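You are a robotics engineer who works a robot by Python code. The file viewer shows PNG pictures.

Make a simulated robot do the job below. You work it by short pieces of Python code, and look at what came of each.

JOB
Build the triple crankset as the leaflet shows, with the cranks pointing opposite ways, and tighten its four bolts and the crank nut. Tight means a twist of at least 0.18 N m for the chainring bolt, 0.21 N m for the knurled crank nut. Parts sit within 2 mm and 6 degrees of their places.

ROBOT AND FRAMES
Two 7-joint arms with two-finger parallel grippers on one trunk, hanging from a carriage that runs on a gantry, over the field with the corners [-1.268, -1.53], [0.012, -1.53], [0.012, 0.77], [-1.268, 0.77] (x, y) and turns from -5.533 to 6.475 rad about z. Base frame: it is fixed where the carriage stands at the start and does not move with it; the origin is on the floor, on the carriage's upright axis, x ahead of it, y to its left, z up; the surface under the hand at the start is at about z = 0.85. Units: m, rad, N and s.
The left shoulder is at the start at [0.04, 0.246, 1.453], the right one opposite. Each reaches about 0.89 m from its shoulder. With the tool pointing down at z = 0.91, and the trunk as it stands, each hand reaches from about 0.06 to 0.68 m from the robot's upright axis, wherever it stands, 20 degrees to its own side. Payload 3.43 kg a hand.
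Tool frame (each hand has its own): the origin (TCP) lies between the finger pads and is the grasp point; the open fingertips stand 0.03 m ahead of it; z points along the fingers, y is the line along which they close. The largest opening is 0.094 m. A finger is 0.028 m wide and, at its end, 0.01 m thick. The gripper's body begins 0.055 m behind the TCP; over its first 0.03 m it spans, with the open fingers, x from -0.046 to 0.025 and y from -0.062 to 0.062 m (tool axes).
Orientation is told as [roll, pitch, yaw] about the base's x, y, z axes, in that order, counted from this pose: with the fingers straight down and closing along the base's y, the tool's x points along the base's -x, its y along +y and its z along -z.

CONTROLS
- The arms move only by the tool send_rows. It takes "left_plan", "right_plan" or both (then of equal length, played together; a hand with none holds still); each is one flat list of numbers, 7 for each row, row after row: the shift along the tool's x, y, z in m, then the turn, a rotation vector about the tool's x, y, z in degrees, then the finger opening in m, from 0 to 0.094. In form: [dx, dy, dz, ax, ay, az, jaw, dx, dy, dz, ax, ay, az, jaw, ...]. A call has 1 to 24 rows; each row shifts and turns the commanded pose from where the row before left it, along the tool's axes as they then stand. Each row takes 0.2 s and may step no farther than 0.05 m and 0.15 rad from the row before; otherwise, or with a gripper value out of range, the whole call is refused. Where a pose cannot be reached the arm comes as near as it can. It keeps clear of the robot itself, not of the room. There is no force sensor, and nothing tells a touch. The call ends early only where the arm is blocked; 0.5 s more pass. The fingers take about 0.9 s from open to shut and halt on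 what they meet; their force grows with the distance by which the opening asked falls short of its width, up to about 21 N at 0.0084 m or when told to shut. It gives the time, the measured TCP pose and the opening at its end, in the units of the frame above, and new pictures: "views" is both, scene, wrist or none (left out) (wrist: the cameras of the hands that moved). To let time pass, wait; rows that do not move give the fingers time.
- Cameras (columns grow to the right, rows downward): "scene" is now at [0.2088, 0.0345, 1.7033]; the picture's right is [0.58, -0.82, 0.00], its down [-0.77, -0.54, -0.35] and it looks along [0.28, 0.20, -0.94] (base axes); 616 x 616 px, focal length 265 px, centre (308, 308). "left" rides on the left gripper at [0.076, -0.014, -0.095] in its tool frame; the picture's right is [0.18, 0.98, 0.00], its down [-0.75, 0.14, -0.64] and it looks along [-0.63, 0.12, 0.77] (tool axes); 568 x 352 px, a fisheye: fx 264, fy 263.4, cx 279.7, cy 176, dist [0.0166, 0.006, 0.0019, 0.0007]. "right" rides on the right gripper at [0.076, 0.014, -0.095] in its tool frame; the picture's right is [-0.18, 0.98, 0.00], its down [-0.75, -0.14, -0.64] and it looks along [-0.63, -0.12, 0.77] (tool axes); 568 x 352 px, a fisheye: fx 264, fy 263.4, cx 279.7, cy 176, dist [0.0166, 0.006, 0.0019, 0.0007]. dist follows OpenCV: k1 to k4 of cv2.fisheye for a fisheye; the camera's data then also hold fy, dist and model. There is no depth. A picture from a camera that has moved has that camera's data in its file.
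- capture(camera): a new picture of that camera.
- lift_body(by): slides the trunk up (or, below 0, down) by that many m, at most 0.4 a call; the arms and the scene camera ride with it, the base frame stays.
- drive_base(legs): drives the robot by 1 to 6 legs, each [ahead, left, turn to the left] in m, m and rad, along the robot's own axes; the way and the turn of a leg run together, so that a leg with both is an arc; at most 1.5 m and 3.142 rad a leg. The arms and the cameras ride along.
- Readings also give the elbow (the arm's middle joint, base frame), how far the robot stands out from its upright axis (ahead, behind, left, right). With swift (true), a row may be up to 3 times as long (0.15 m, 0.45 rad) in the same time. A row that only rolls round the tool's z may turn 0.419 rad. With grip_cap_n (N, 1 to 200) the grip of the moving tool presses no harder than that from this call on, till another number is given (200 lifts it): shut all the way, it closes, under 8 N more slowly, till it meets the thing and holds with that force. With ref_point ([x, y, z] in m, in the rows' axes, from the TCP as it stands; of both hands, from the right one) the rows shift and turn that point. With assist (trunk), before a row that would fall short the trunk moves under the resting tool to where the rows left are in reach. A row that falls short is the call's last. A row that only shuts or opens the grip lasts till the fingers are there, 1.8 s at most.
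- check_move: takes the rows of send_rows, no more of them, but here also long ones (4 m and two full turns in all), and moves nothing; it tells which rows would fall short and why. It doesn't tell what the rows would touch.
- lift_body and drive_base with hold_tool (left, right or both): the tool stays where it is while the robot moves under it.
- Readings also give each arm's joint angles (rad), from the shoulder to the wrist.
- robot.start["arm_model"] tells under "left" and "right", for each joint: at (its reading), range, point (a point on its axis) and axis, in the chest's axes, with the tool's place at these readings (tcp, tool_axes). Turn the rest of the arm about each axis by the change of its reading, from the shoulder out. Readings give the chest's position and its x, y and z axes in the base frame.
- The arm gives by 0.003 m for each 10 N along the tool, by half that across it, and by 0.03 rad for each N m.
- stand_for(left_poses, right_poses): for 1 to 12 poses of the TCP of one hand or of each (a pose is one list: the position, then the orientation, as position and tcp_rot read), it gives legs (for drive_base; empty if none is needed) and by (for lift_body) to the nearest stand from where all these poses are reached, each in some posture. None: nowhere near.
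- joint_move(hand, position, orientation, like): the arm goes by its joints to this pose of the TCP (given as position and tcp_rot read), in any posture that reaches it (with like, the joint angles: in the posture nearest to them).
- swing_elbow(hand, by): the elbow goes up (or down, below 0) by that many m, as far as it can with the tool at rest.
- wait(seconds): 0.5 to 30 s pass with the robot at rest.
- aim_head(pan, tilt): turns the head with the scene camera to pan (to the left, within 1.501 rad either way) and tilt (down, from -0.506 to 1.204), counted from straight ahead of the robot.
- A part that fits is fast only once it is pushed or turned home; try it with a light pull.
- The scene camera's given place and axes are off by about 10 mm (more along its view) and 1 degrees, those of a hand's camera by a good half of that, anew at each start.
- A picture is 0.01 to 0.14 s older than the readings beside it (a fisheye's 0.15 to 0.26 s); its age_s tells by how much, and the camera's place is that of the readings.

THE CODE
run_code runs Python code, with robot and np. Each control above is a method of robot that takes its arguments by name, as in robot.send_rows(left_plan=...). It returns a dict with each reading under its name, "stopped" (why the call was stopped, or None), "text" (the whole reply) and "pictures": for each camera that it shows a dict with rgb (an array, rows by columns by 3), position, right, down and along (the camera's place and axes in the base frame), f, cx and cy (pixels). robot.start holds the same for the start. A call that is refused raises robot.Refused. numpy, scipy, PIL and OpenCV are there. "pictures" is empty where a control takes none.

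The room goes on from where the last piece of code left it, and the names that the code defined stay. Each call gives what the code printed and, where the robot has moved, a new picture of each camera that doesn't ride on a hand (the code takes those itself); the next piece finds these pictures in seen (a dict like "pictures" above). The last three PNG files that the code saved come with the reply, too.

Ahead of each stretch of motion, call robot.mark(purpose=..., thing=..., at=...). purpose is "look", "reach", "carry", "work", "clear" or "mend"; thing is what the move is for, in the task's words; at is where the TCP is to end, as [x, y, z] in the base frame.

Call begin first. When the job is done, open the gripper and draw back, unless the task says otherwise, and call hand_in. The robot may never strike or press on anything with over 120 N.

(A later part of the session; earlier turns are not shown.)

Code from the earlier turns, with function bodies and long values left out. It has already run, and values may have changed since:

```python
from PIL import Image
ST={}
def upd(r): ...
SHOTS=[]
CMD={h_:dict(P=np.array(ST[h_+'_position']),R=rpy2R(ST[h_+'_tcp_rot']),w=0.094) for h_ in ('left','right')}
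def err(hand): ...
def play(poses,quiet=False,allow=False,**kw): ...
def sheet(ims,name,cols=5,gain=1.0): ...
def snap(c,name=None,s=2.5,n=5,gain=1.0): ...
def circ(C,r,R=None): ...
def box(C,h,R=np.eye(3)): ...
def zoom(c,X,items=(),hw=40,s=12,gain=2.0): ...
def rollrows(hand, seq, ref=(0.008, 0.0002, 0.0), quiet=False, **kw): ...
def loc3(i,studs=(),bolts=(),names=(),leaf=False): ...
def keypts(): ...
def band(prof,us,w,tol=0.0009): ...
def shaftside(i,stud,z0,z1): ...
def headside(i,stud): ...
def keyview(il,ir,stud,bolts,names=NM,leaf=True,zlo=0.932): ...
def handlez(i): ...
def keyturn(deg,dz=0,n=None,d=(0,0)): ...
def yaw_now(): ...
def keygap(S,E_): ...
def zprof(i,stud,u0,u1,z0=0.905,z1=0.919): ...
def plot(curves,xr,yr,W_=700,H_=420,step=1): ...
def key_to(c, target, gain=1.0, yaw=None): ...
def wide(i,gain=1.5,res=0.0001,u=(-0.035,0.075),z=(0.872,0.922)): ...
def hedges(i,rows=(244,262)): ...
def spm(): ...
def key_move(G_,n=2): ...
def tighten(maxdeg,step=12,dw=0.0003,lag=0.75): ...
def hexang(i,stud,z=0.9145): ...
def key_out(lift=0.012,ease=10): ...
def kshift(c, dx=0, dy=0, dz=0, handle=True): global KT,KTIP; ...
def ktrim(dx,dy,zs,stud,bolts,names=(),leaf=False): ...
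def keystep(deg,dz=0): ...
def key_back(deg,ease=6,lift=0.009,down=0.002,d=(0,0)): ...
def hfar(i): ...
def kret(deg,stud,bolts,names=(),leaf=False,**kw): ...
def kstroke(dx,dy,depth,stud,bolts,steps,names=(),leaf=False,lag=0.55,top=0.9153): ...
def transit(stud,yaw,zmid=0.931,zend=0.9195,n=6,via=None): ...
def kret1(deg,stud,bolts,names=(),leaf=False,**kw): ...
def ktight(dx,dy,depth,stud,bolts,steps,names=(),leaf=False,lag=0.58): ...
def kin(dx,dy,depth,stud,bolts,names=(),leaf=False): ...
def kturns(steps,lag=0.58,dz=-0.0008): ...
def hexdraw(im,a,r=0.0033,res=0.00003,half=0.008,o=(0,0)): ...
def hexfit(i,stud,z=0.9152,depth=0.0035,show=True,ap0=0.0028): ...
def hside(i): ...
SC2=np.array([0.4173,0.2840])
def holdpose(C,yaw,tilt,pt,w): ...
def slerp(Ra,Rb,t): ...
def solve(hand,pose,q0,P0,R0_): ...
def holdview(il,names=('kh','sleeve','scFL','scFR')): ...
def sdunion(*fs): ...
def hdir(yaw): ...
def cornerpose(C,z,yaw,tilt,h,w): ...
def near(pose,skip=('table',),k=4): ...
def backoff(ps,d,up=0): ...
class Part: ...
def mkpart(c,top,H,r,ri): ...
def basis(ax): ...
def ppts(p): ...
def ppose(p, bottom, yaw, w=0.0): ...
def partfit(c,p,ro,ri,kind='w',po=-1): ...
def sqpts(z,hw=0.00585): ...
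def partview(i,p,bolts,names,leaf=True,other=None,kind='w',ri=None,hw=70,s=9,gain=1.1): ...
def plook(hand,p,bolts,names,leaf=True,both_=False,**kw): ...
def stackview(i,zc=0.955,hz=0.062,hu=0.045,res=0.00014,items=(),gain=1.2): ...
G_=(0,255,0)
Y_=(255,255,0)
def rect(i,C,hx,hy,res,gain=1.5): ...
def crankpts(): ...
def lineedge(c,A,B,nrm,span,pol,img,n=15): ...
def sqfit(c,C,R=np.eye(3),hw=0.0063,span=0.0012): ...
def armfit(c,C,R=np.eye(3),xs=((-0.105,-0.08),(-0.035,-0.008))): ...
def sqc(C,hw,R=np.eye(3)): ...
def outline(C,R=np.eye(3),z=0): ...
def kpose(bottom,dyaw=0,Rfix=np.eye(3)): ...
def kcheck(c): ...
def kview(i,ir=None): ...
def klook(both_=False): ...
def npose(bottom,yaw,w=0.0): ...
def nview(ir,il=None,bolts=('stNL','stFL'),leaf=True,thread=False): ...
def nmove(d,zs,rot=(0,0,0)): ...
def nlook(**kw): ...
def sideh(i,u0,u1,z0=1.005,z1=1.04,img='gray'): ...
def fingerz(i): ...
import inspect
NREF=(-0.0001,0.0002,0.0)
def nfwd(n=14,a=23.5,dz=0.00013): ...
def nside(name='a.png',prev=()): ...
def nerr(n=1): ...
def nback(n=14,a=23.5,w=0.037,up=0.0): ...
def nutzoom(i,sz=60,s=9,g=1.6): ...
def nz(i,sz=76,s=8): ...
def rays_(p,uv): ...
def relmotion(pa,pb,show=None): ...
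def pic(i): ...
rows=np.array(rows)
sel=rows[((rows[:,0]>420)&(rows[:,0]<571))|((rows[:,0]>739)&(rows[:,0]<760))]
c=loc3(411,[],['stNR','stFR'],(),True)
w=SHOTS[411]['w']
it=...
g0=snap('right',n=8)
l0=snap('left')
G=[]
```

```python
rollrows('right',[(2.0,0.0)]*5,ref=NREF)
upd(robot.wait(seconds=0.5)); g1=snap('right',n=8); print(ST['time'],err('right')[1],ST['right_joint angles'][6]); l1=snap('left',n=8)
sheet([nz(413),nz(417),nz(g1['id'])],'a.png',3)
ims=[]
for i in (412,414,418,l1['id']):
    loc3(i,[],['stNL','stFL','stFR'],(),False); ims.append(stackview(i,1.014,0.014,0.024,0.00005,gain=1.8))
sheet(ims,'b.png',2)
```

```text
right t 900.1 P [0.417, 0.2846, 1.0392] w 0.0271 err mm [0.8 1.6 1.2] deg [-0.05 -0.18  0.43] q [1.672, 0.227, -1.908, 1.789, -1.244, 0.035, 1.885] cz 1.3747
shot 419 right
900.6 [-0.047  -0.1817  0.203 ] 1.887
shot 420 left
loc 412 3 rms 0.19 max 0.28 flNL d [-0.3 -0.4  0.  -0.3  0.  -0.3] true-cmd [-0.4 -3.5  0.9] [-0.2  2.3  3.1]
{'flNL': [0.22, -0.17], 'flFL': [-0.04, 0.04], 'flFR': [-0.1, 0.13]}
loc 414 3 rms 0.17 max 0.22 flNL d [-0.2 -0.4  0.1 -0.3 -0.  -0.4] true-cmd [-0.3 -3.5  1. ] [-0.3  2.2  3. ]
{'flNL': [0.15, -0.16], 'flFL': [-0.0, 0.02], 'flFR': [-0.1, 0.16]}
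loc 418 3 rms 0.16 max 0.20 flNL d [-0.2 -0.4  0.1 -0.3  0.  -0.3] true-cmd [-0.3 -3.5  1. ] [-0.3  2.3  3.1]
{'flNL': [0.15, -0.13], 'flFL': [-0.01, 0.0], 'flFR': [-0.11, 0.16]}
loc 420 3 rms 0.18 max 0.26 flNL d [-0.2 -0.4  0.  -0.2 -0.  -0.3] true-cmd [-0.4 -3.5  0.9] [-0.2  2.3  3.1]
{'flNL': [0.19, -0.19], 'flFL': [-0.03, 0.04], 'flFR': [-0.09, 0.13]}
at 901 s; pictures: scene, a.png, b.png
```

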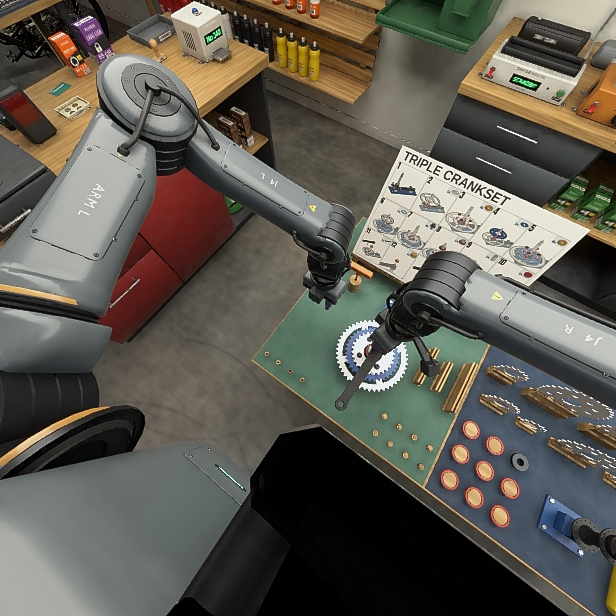

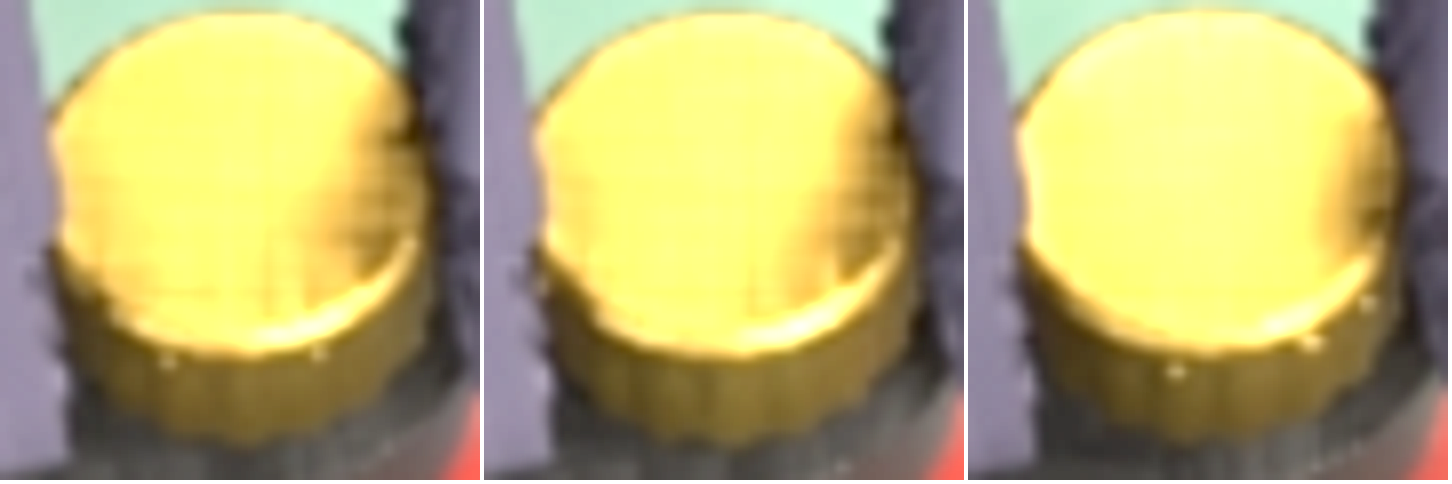

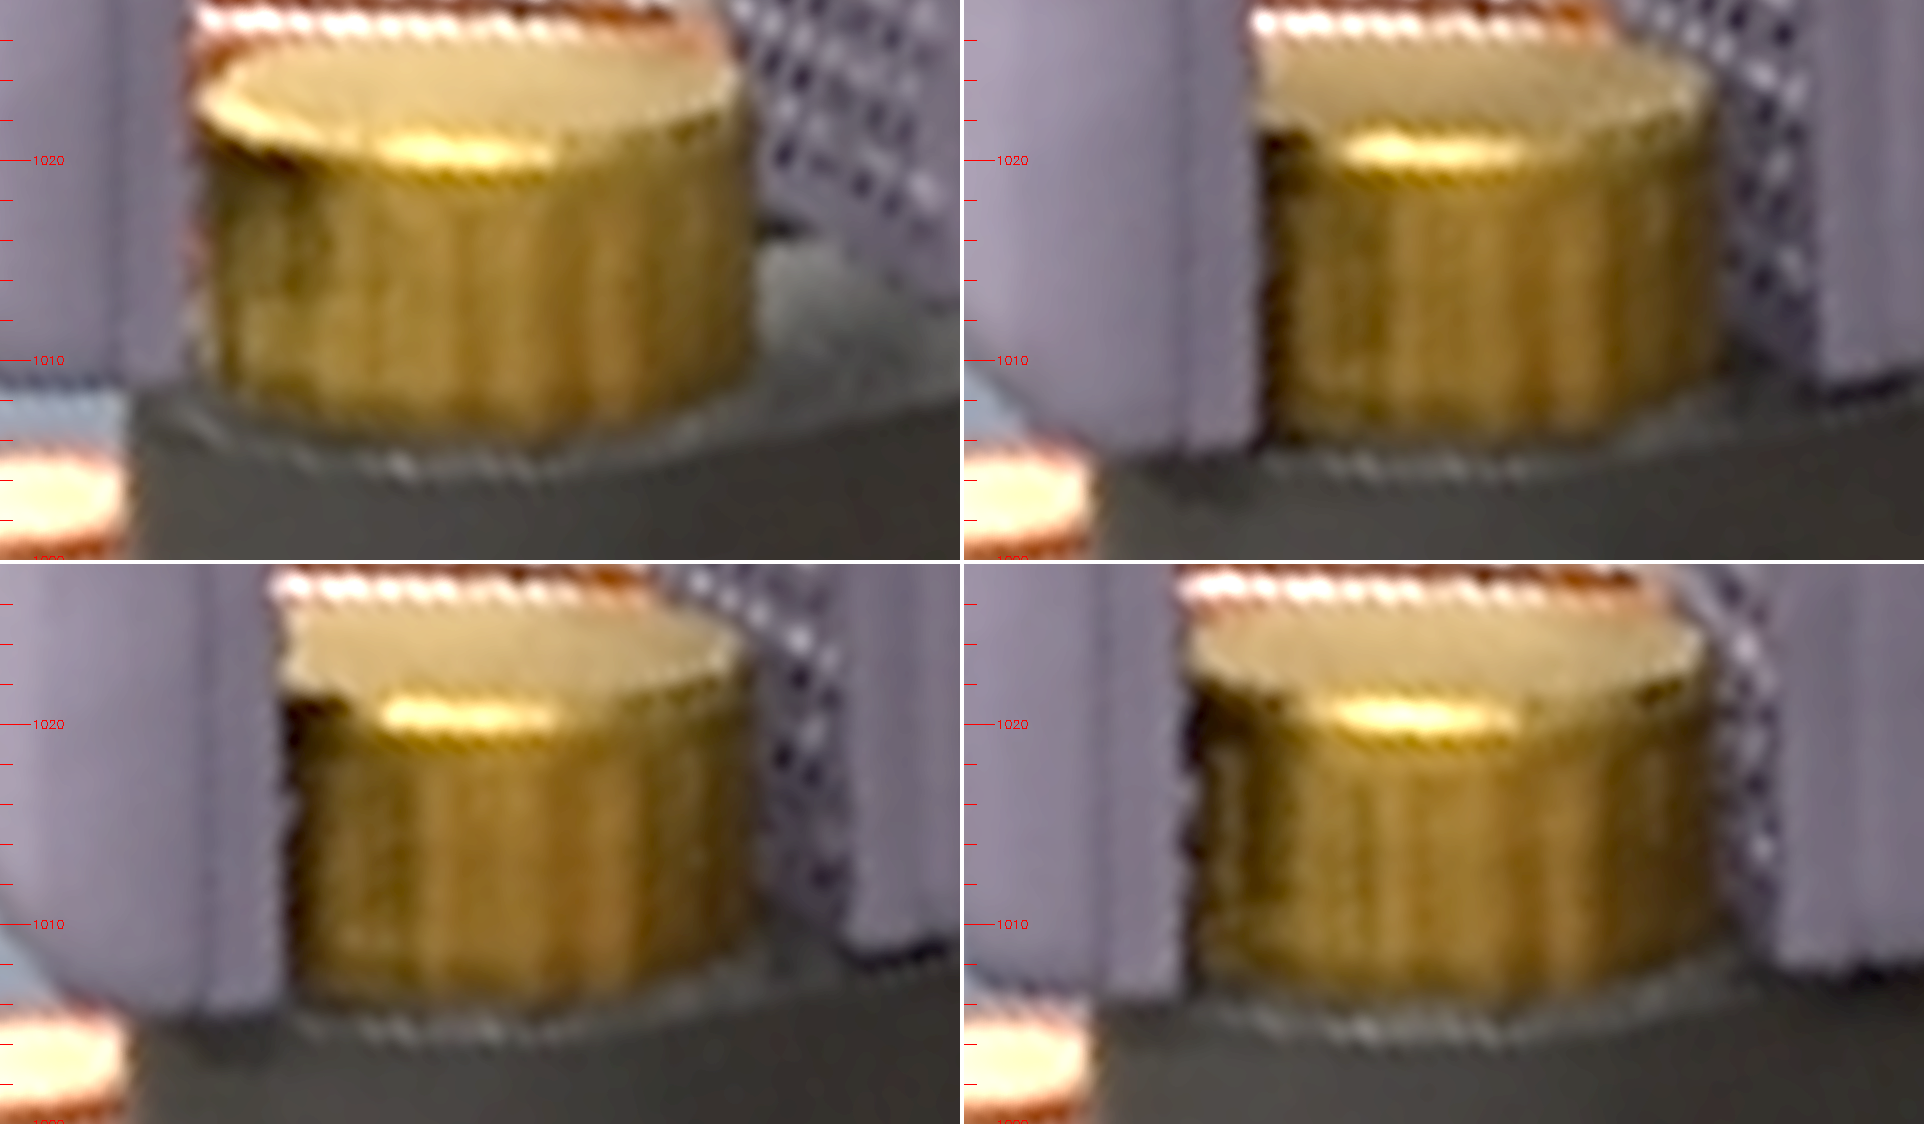

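```python
H=[419]
for k in range(2):
    upd(robot.wait(seconds=0.5)); H.append(snap('right',n=8)['id']); print(ST['time'],err('right')[1],ST['right_joint angles'])
rollrows('right',[(0,0.037)],ref=NREF)
for k in range(2):
    upd(robot.wait(seconds=0.5)); H.append(snap('right',n=8)['id']); print(ST['time'],err('right')[1],ST['right_joint angles'])
for i in H[:-1]: relmotion(pic(H[-1]),pic(i))
l2=snap('left',n=8); print(H)
```

```text
shot 421 right
901.1 [-0.047  -0.1817  0.203 ] [1.672, 0.227, -1.908, 1.789, -1.246, 0.033, 1.888]
shot 422 right
901.6 [-0.0472 -0.1817  0.0884] [1.674, 0.227, -1.908, 1.789, -1.246, 0.033, 1.89]
right t 902.5 P [0.417, 0.2846, 1.0392] w 0.037 err mm [0.8 1.6 1.2] deg [-0.01 -0.25  0.32] q [1.672, 0.229, -1.908, 1.791, -1.244, 0.031, 1.888] cz 1.3747
shot 423 right
903.0 [ 0.007  -0.2008  0.2029] [1.672, 0.229, -1.908, 1.789, -1.244, 0.033, 1.888]
shot 424 right
903.6 [ 0.007  -0.2008  0.2029] [1.672, 0.229, -1.908, 1.789, -1.244, 0.031, 1.888]
n 389 far 30 shift mm [0.23 0.11 0.  ] turn deg [-0.102  0.024  0.101] sd yaw 0.035 rms 1.02
n 389 far 30 shift mm [0.03 0.12 0.04] turn deg [-0.122 -0.023  0.066] sd yaw 0.037 rms 0.93
n 389 far 30 shift mm [-0.    0.17  0.02] turn deg [-0.128 -0.037  0.025] sd yaw 0.029 rms 0.75
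n 389 far 30 shift mm [ 0.03 -0.01 -0.  ] turn deg [ 0.006 -0.002  0.001] sd yaw 0.006 rms 0.22
shot 425 left
[419, 421, 422, 423, 424]
at 904 s; pictures: scene
```

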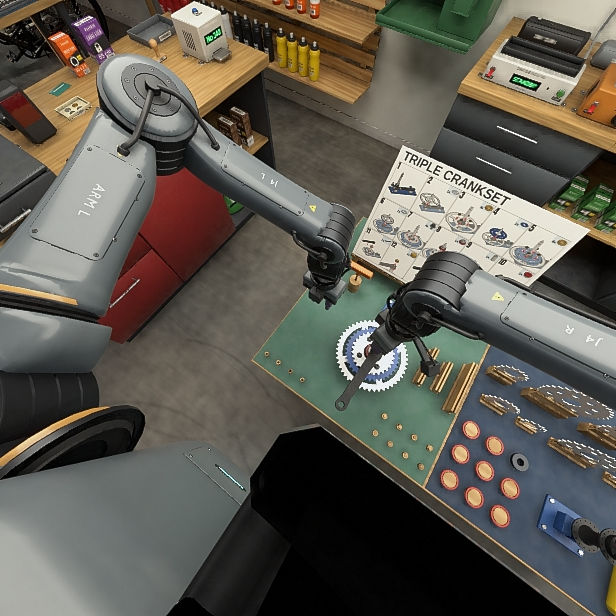

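```python
rollrows('right',[(7.0,0.037),(0,0.0)],ref=NREF)
upd(robot.wait(seconds=0.5)); k0=snap('right',n=8); print(ST['time'],err('right')[1],ST['right_width'],ST['right_joint angles'])
rollrows('right',[(1.0,0.0),(1.0,0.0)],ref=NREF)
K_=[]
for k in range(2):
    upd(robot.wait(seconds=0.5)); K_.append(snap('right',n=8)['id']); print(ST['time'],err('right')[1],ST['right_width'],ST['right_joint angles'])
for i in K_: relmotion(pic(k0['id']),pic(i))
relmotion(pic(K_[0]),pic(K_[1]))
sheet([nz(413),nz(417),nz(k0['id']),nz(K_[1])],'a.png',4)
```

```text
right t 904.4 P [0.4169, 0.2844, 1.0392] w 0.0269 err mm [0.7 1.4 1.2] deg [ 0.03 -0.2   0.21] q [1.721, 0.216, -1.951, 1.803, -1.199, 0.068, 2.032] cz 1.3702
shot 426 right
904.9 [ 0.0063 -0.2474  0.2129] 0.0269 [1.721, 0.216, -1.951, 1.803, -1.201, 0.066, 2.032]
right t 905.7 P [0.4169, 0.2845, 1.0392] w 0.0269 err mm [0.8 1.5 1.2] deg [ 0.06 -0.4   0.44] q [1.717, 0.22, -1.948, 1.805, -1.204, 0.061, 2.061] cz 1.3702
shot 427 right
906.2 [ 0.1089 -0.4281  0.322 ] 0.0269 [1.716, 0.22, -1.948, 1.805, -1.204, 0.061, 2.065]
shot 428 right
906.7 [ 0.1089 -0.4281  0.322 ] 0.0269 [1.716, 0.22, -1.948, 1.805, -1.204, 0.061, 2.065]
n 399 far 19 shift mm [-2.21  0.4   0.33] turn deg [ 0.132 -0.076 -1.639] sd yaw 0.158 rms 1.30
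n 399 far 19 shift mm [-2.29  0.47  0.28] turn deg [ 0.135 -0.071 -1.731] sd yaw 0.224 rms 1.82
n 400 far 21 shift mm [-0.14 -0.05  0.01] turn deg [ 0.021  0.01  -0.081] sd yaw 0.010 rms 0.23
at 907 s; pictures: scene, a.png
```

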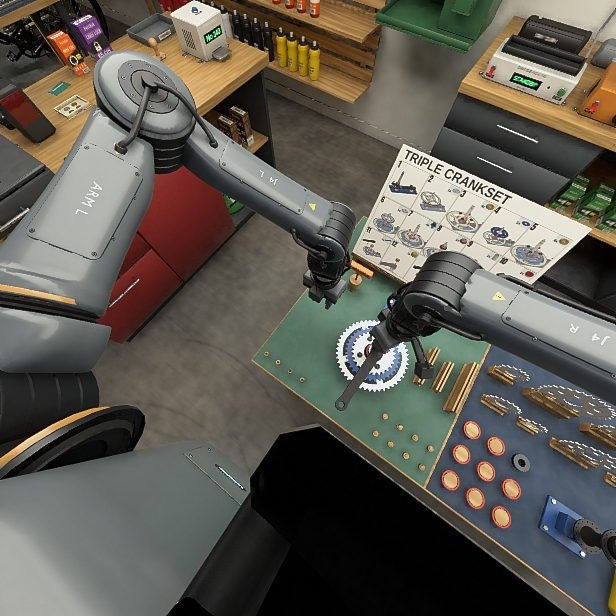

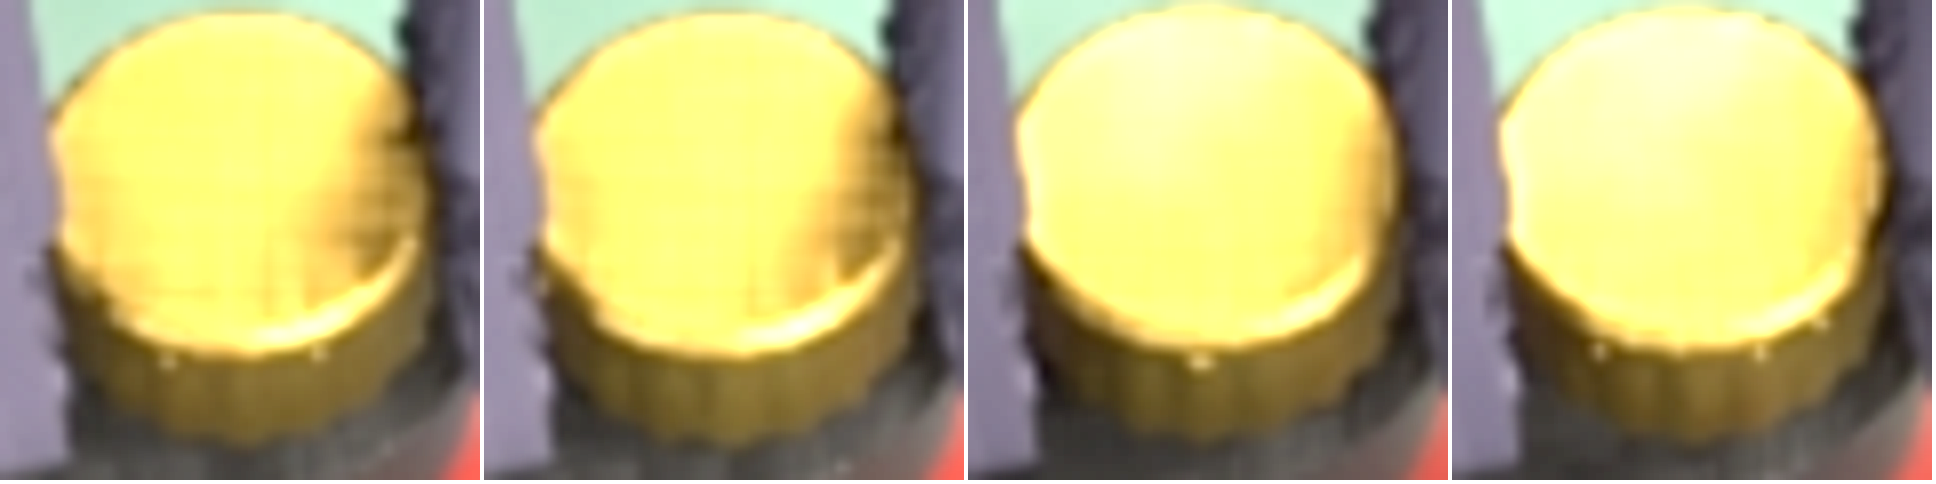

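```python
rollrows('right',[(1.0,0.0),(1.0,0.0)],ref=NREF)
for k in range(2):
    upd(robot.wait(seconds=0.5)); K_.append(snap('right',n=8)['id']); print(ST['time'],err('right')[1],ST['right_width'],ST['right_joint angles'])
relmotion(pic(K_[1]),pic(K_[2])); relmotion(pic(K_[2]),pic(K_[3]))
sheet([nz(417),nz(K_[1]),nz(K_[3])],'a.png',3)
```

```text
right t 907.2 P [0.4167, 0.2842, 1.0392] w 0.0272 err mm [0.6 1.2 1.2] deg [ 0.2  -0.61  0.72] q [1.714, 0.223, -1.943, 1.81, -1.206, 0.054, 2.093] cz 1.3702
shot 429 right
907.7 [ 0.0927 -0.6853  0.603 ] 0.027 [1.714, 0.223, -1.943, 1.81, -1.206, 0.052, 2.098]
shot 430 right
908.2 [ 0.2484 -0.6443  0.4306] 0.027 [1.712, 0.225, -1.943, 1.81, -1.206, 0.052, 2.098]
n 398 far 22 shift mm [-2.37  0.46  0.23] turn deg [ 0.139 -0.126 -1.648] sd yaw 0.836 rms 7.81
n 390 far 14 shift mm [-0.17  0.01 -0.  ] turn deg [ 0.019 -0.009 -0.099] sd yaw 0.012 rms 0.27
at 908 s; pictures: scene, a.png
```

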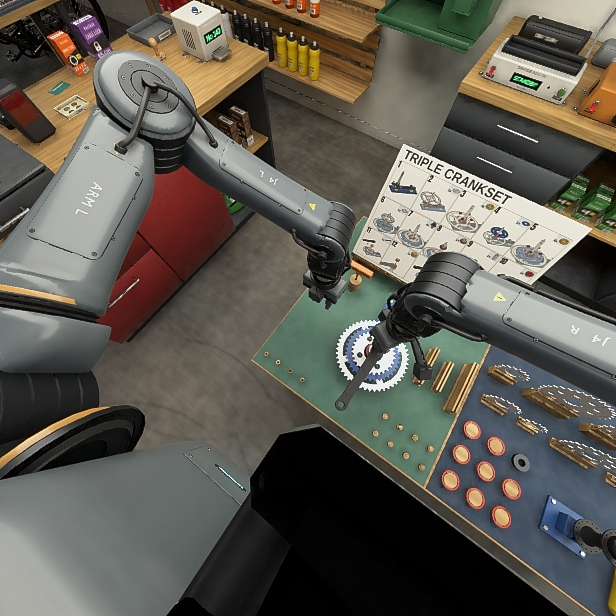

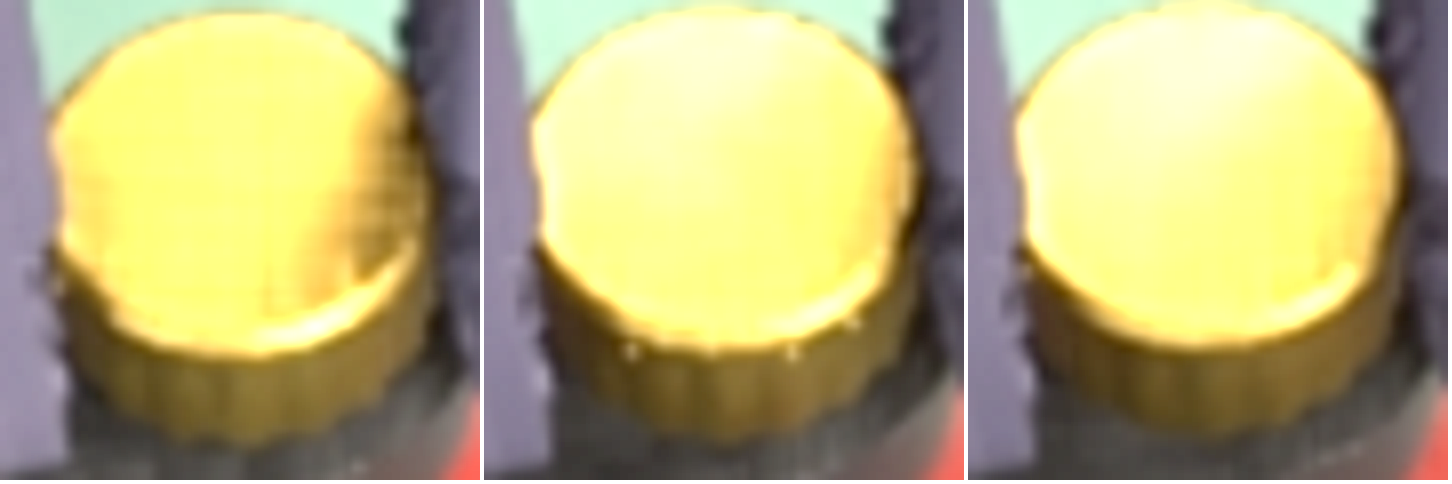

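```python
rollrows('right',[(0,0.037)],ref=NREF)
upd(robot.wait(seconds=0.5)); K_.append(snap('right',n=8)['id']); print(ST['time'],err('right')[1],ST['right_joint angles'])
for i in K_[2:4]: relmotion(pic(K_[-1]),pic(i))
l3=snap('left',n=8)
ims=[]
for i in (412,425,l3['id']):
    loc3(i,[],['stNL','stFL','stFR'],(),False); ims.append(stackview(i,1.014,0.014,0.02,0.00005,gain=1.8))
sheet(ims,'b.png',1)
```

```text
right t 909.0 P [0.4166, 0.2842, 1.0392] w 0.0371 err mm [0.5 1.2 1.2] deg [ 0.06 -0.4   0.2 ] q [1.712, 0.222, -1.943, 1.805, -1.21, 0.058, 2.1] cz 1.3702
shot 431 right
909.5 [ 0.0576 -0.401   0.0876] [1.712, 0.222, -1.943, 1.805, -1.21, 0.058, 2.1]
n 387 far 17 shift mm [-0.05 -0.23 -0.03] turn deg [ 0.098 -0.201  0.296] sd yaw 0.143 rms 2.47
n 388 far 17 shift mm [-0.21 -0.18 -0.06] turn deg [ 0.113 -0.216  0.195] sd yaw 0.107 rms 1.86
shot 432 left
loc 412 3 rms 0.19 max 0.28 flNL d [-0.3 -0.4  0.  -0.3  0.  -0.3] true-cmd [-0.4 -3.5  0.9] [-0.2  2.3  3.1]
{'flNL': [0.22, -0.17], 'flFL': [-0.04, 0.04], 'flFR': [-0.1, 0.13]}
loc 425 3 rms 0.20 max 0.30 flNL d [-0.2 -0.5  0.1 -0.3 -0.  -0.3] true-cmd [-0.4 -3.4  0.9] [-0.3  2.2  3. ]
{'flNL': [0.2, -0.22], 'flFL': [-0.02, 0.06], 'flFR': [-0.09, 0.13]}
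loc 432 3 rms 0.20 max 0.27 flNL d [-0.3 -0.5  0.1 -0.3  0.1 -0.3] true-cmd [-0.4 -3.4  1. ] [-0.3  2.3  3.1]
{'flNL': [0.23, -0.16], 'flFL': [-0.03, 0.02], 'flFR': [-0.12, 0.15]}
at 910 s; pictures: scene, b.png
```

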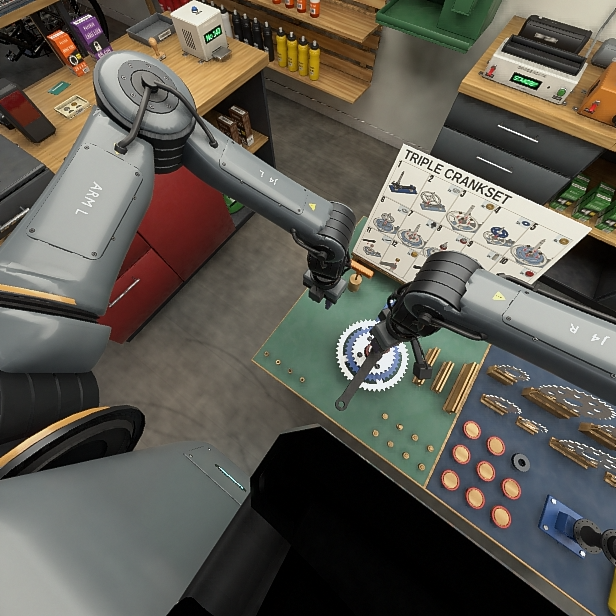

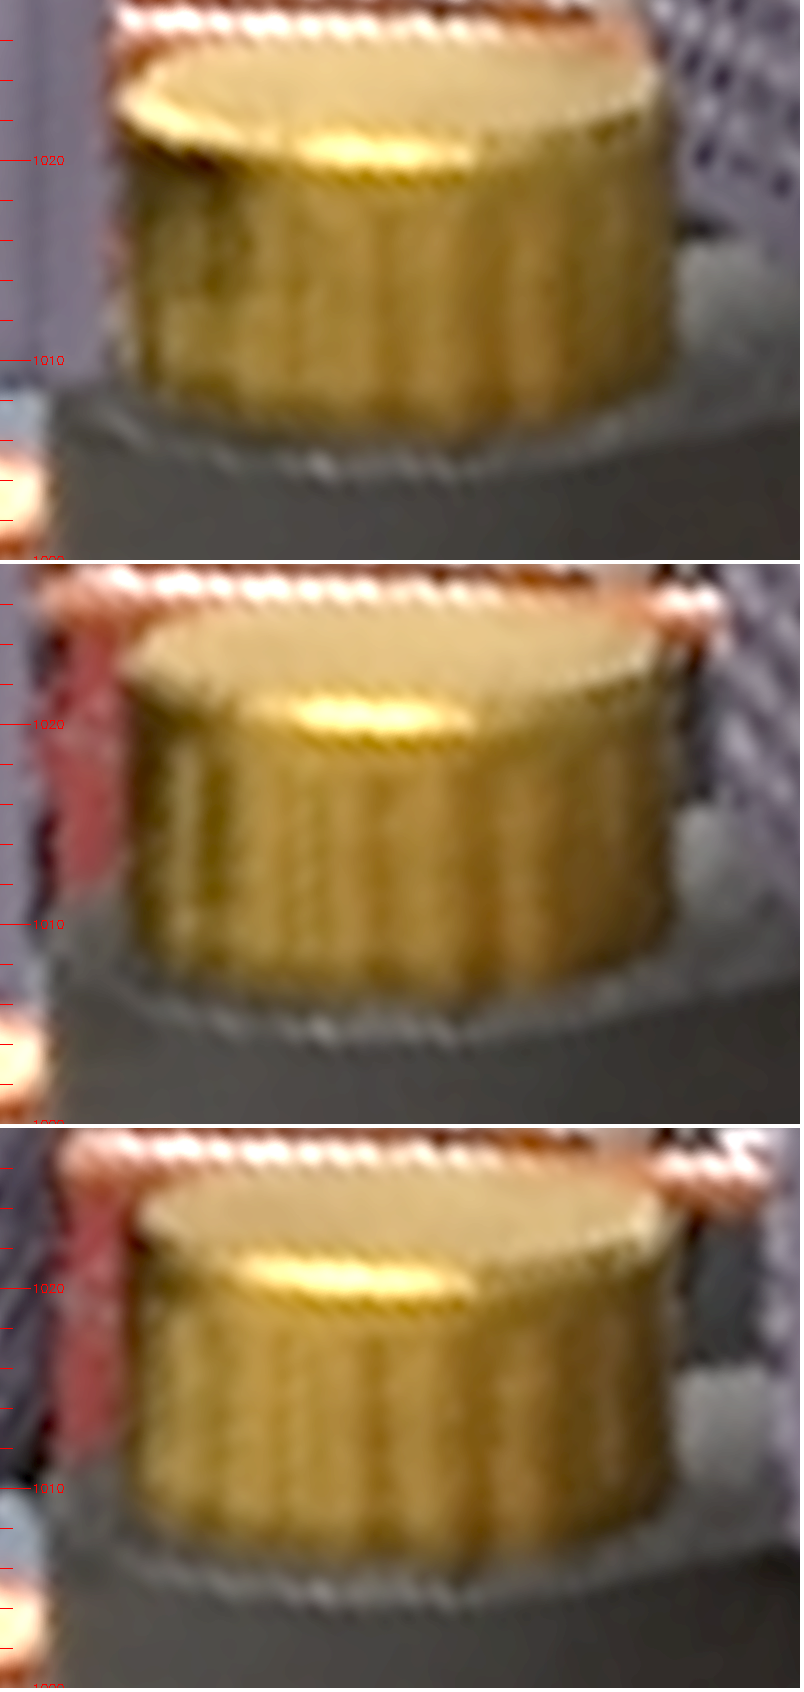

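```python
im=Image.fromarray(np.clip(SHOTS[432]['rgb']*1.3,0,255).astype(np.uint8)).rotate(180).resize((1704,1056),Image.BICUBIC); im.save('a.png')
ims=[]
for i in (388,398,399,432):
    loc3(i,[],['stNL','stFL','stFR'],(),False); ims.append(stackview(i,1.000,0.03,0.03,0.000075,gain=1.8))
sheet(ims,'b.png',2)
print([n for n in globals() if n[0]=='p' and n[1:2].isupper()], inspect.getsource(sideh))
```

```text
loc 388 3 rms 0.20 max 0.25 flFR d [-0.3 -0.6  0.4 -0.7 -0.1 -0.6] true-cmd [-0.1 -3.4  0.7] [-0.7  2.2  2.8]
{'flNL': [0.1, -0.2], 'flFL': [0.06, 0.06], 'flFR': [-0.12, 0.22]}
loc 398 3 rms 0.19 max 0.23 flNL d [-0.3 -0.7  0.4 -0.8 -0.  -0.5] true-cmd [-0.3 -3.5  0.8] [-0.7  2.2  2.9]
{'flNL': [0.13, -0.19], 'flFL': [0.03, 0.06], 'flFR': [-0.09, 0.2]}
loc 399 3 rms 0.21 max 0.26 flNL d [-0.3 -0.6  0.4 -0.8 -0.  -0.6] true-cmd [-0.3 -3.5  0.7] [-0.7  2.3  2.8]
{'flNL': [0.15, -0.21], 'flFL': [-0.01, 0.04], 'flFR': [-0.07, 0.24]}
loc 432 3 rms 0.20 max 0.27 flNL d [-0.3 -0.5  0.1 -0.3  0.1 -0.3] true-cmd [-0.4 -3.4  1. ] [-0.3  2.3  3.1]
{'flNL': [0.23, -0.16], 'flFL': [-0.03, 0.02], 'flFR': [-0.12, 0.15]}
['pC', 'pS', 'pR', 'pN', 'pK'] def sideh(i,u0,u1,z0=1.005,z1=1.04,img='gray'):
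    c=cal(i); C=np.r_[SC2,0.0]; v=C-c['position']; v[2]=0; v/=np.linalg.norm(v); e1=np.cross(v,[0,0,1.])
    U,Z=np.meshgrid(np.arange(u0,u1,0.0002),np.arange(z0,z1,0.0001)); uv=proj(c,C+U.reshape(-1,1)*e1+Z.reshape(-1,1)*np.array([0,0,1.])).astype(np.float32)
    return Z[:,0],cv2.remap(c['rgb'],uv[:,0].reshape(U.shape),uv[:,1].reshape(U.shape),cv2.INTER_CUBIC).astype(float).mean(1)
at 910 s; pictures: a.png, b.png
```

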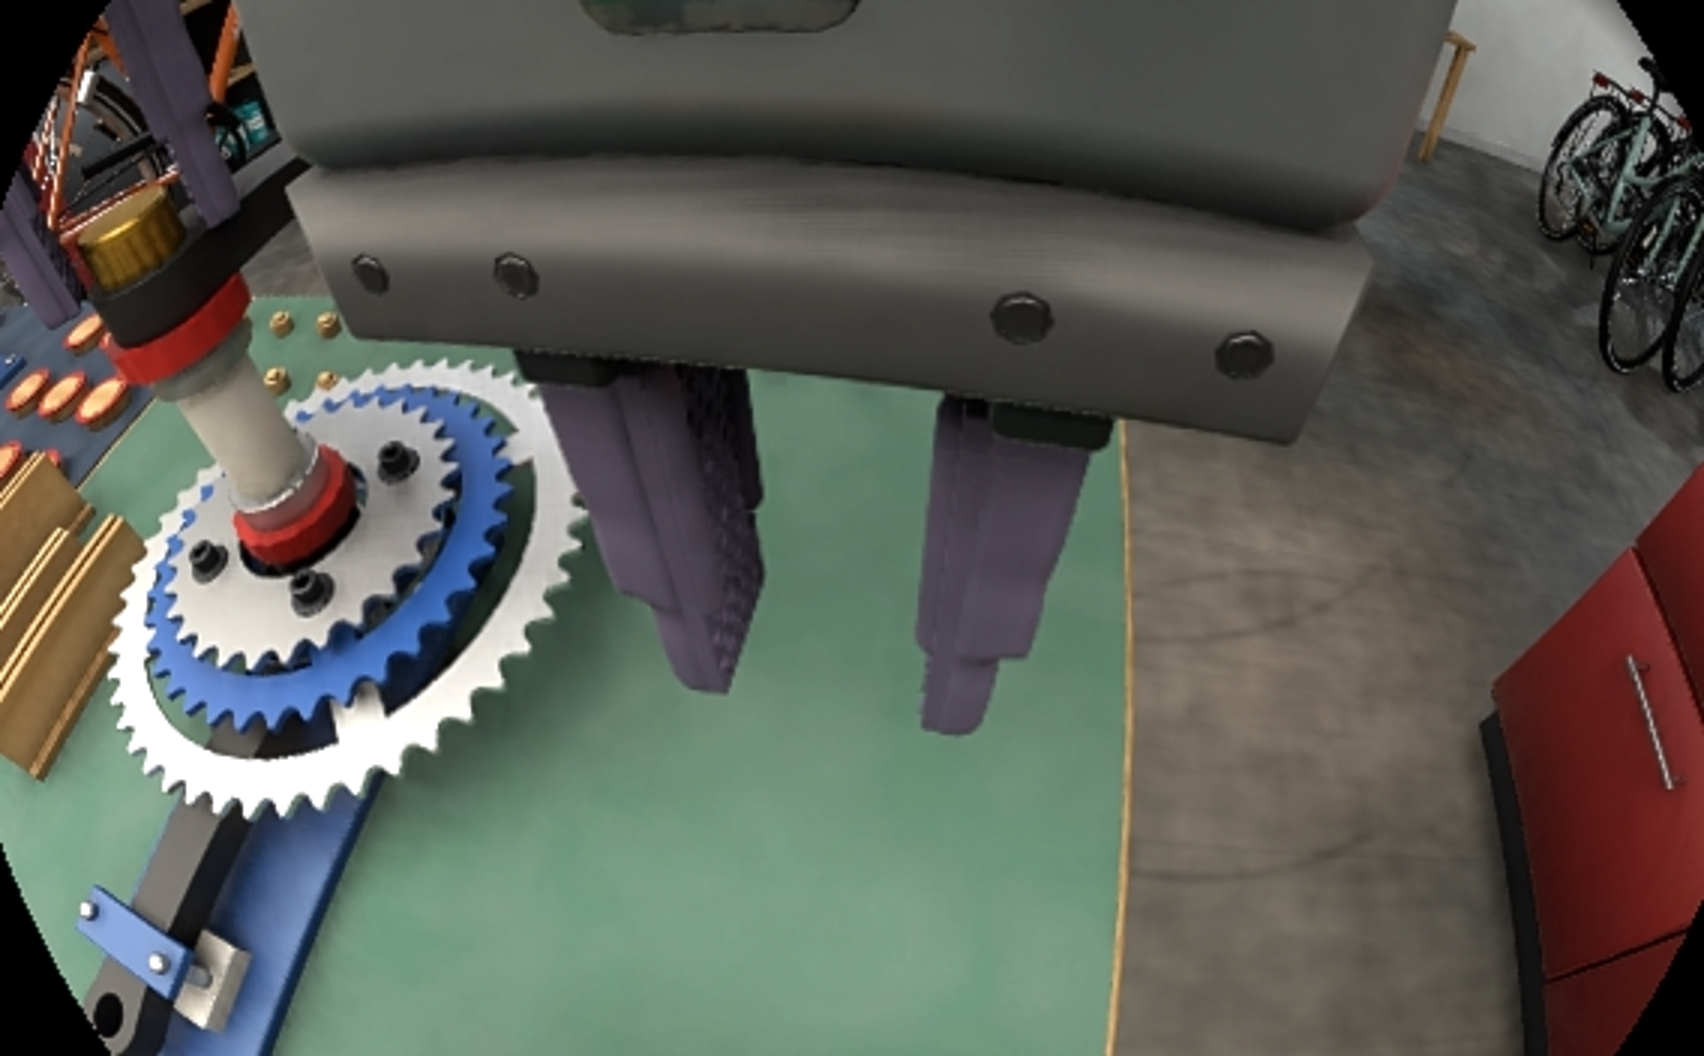

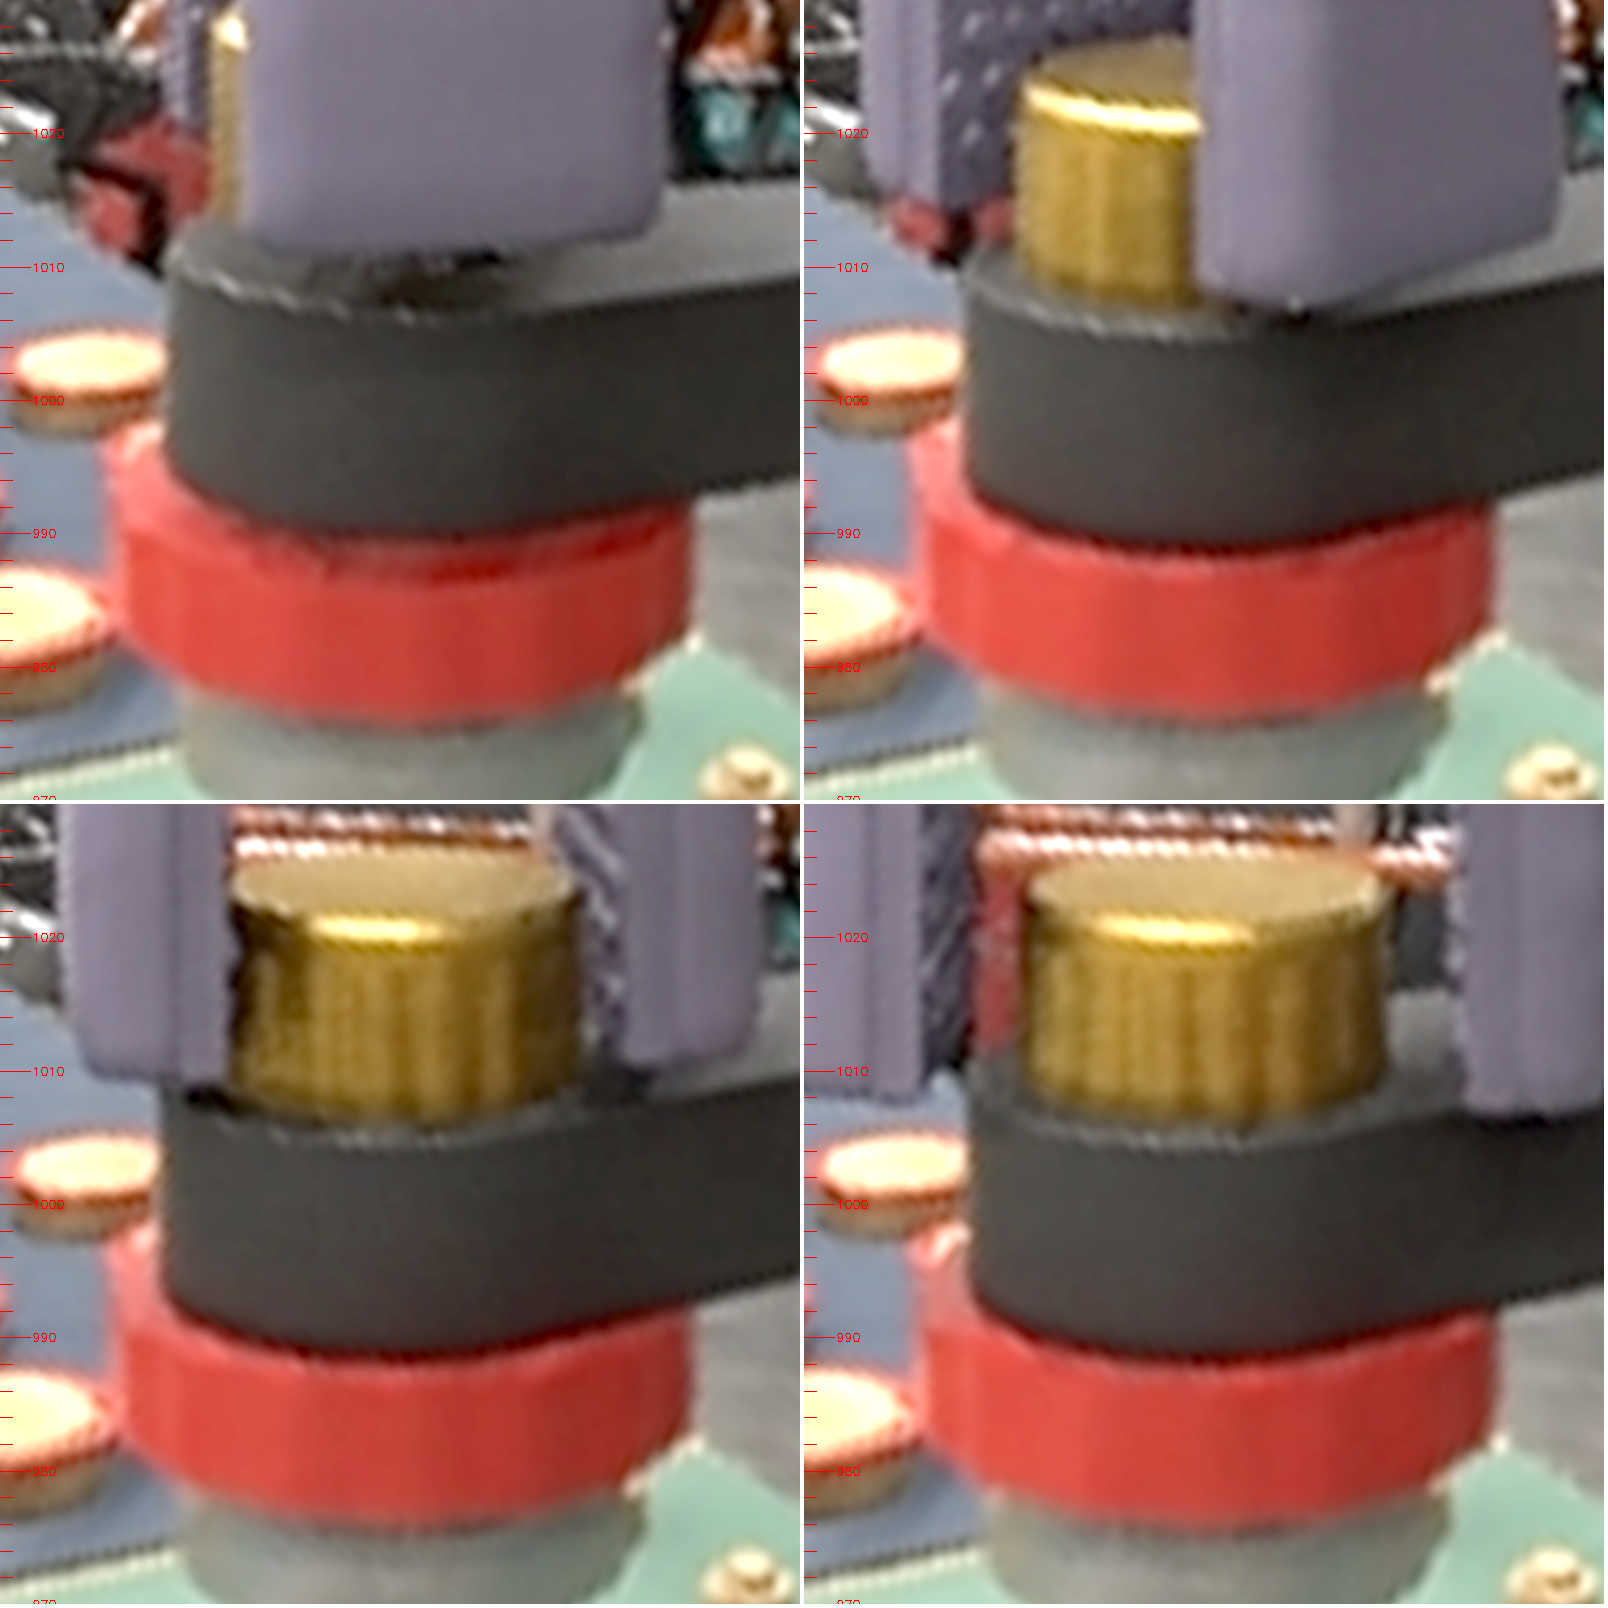

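```python
c=CMD['right']; P0=c['P'].copy()
end=P0+np.array([0,-0.045,0.095])
robot.mark(purpose='clear',thing='knurled crank nut',at=[float(x) for x in end])
ps=[(P0+np.array(d),c['R'],w) for d,w in [((0,0,0.008),0.042),((0,0,0.025),0.047),((0,-0.008,0.05),0.052),((0,-0.025,0.075),0.056),((0,-0.04,0.09),0.06),((0,-0.045,0.095),0.06)]]
play({'right':ps})
upd(robot.wait(seconds=0.5))
fa=snap('right','a.png',3,n=8); fb=snap('left',n=8)
loc3(fb['id'],[],['stNL','stFL','stFR'],(),False)
sheet([stackview(fb['id'],0.96,0.075,0.1,0.00016,gain=1.5)],'b.png',1)
fs=snap('scene','c.png',2.5)
```

```text
right t 911.2 P [0.4151, 0.2381, 1.1342] w 0.06 err mm [-1.   0.1  1.2] deg [ 0.47 -0.38  0.26] q [1.948, 0.375, -1.93, 1.977, -1.227, 0.239, 2.114] cz 1.3738
shot 433 right
shot 434 left
loc 434 3 rms 0.17 max 0.26 flNL d [-0.2 -0.4  0.1 -0.3 -0.1 -0.3] true-cmd [-0.4 -3.5  0.9] [-0.3  2.2  3. ]
{'flNL': [0.16, -0.2], 'flFL': [-0.04, 0.06], 'flFR': [-0.06, 0.14]}
shot 435 scene
at 912 s; pictures: scene, a.png, b.png, c.png
```

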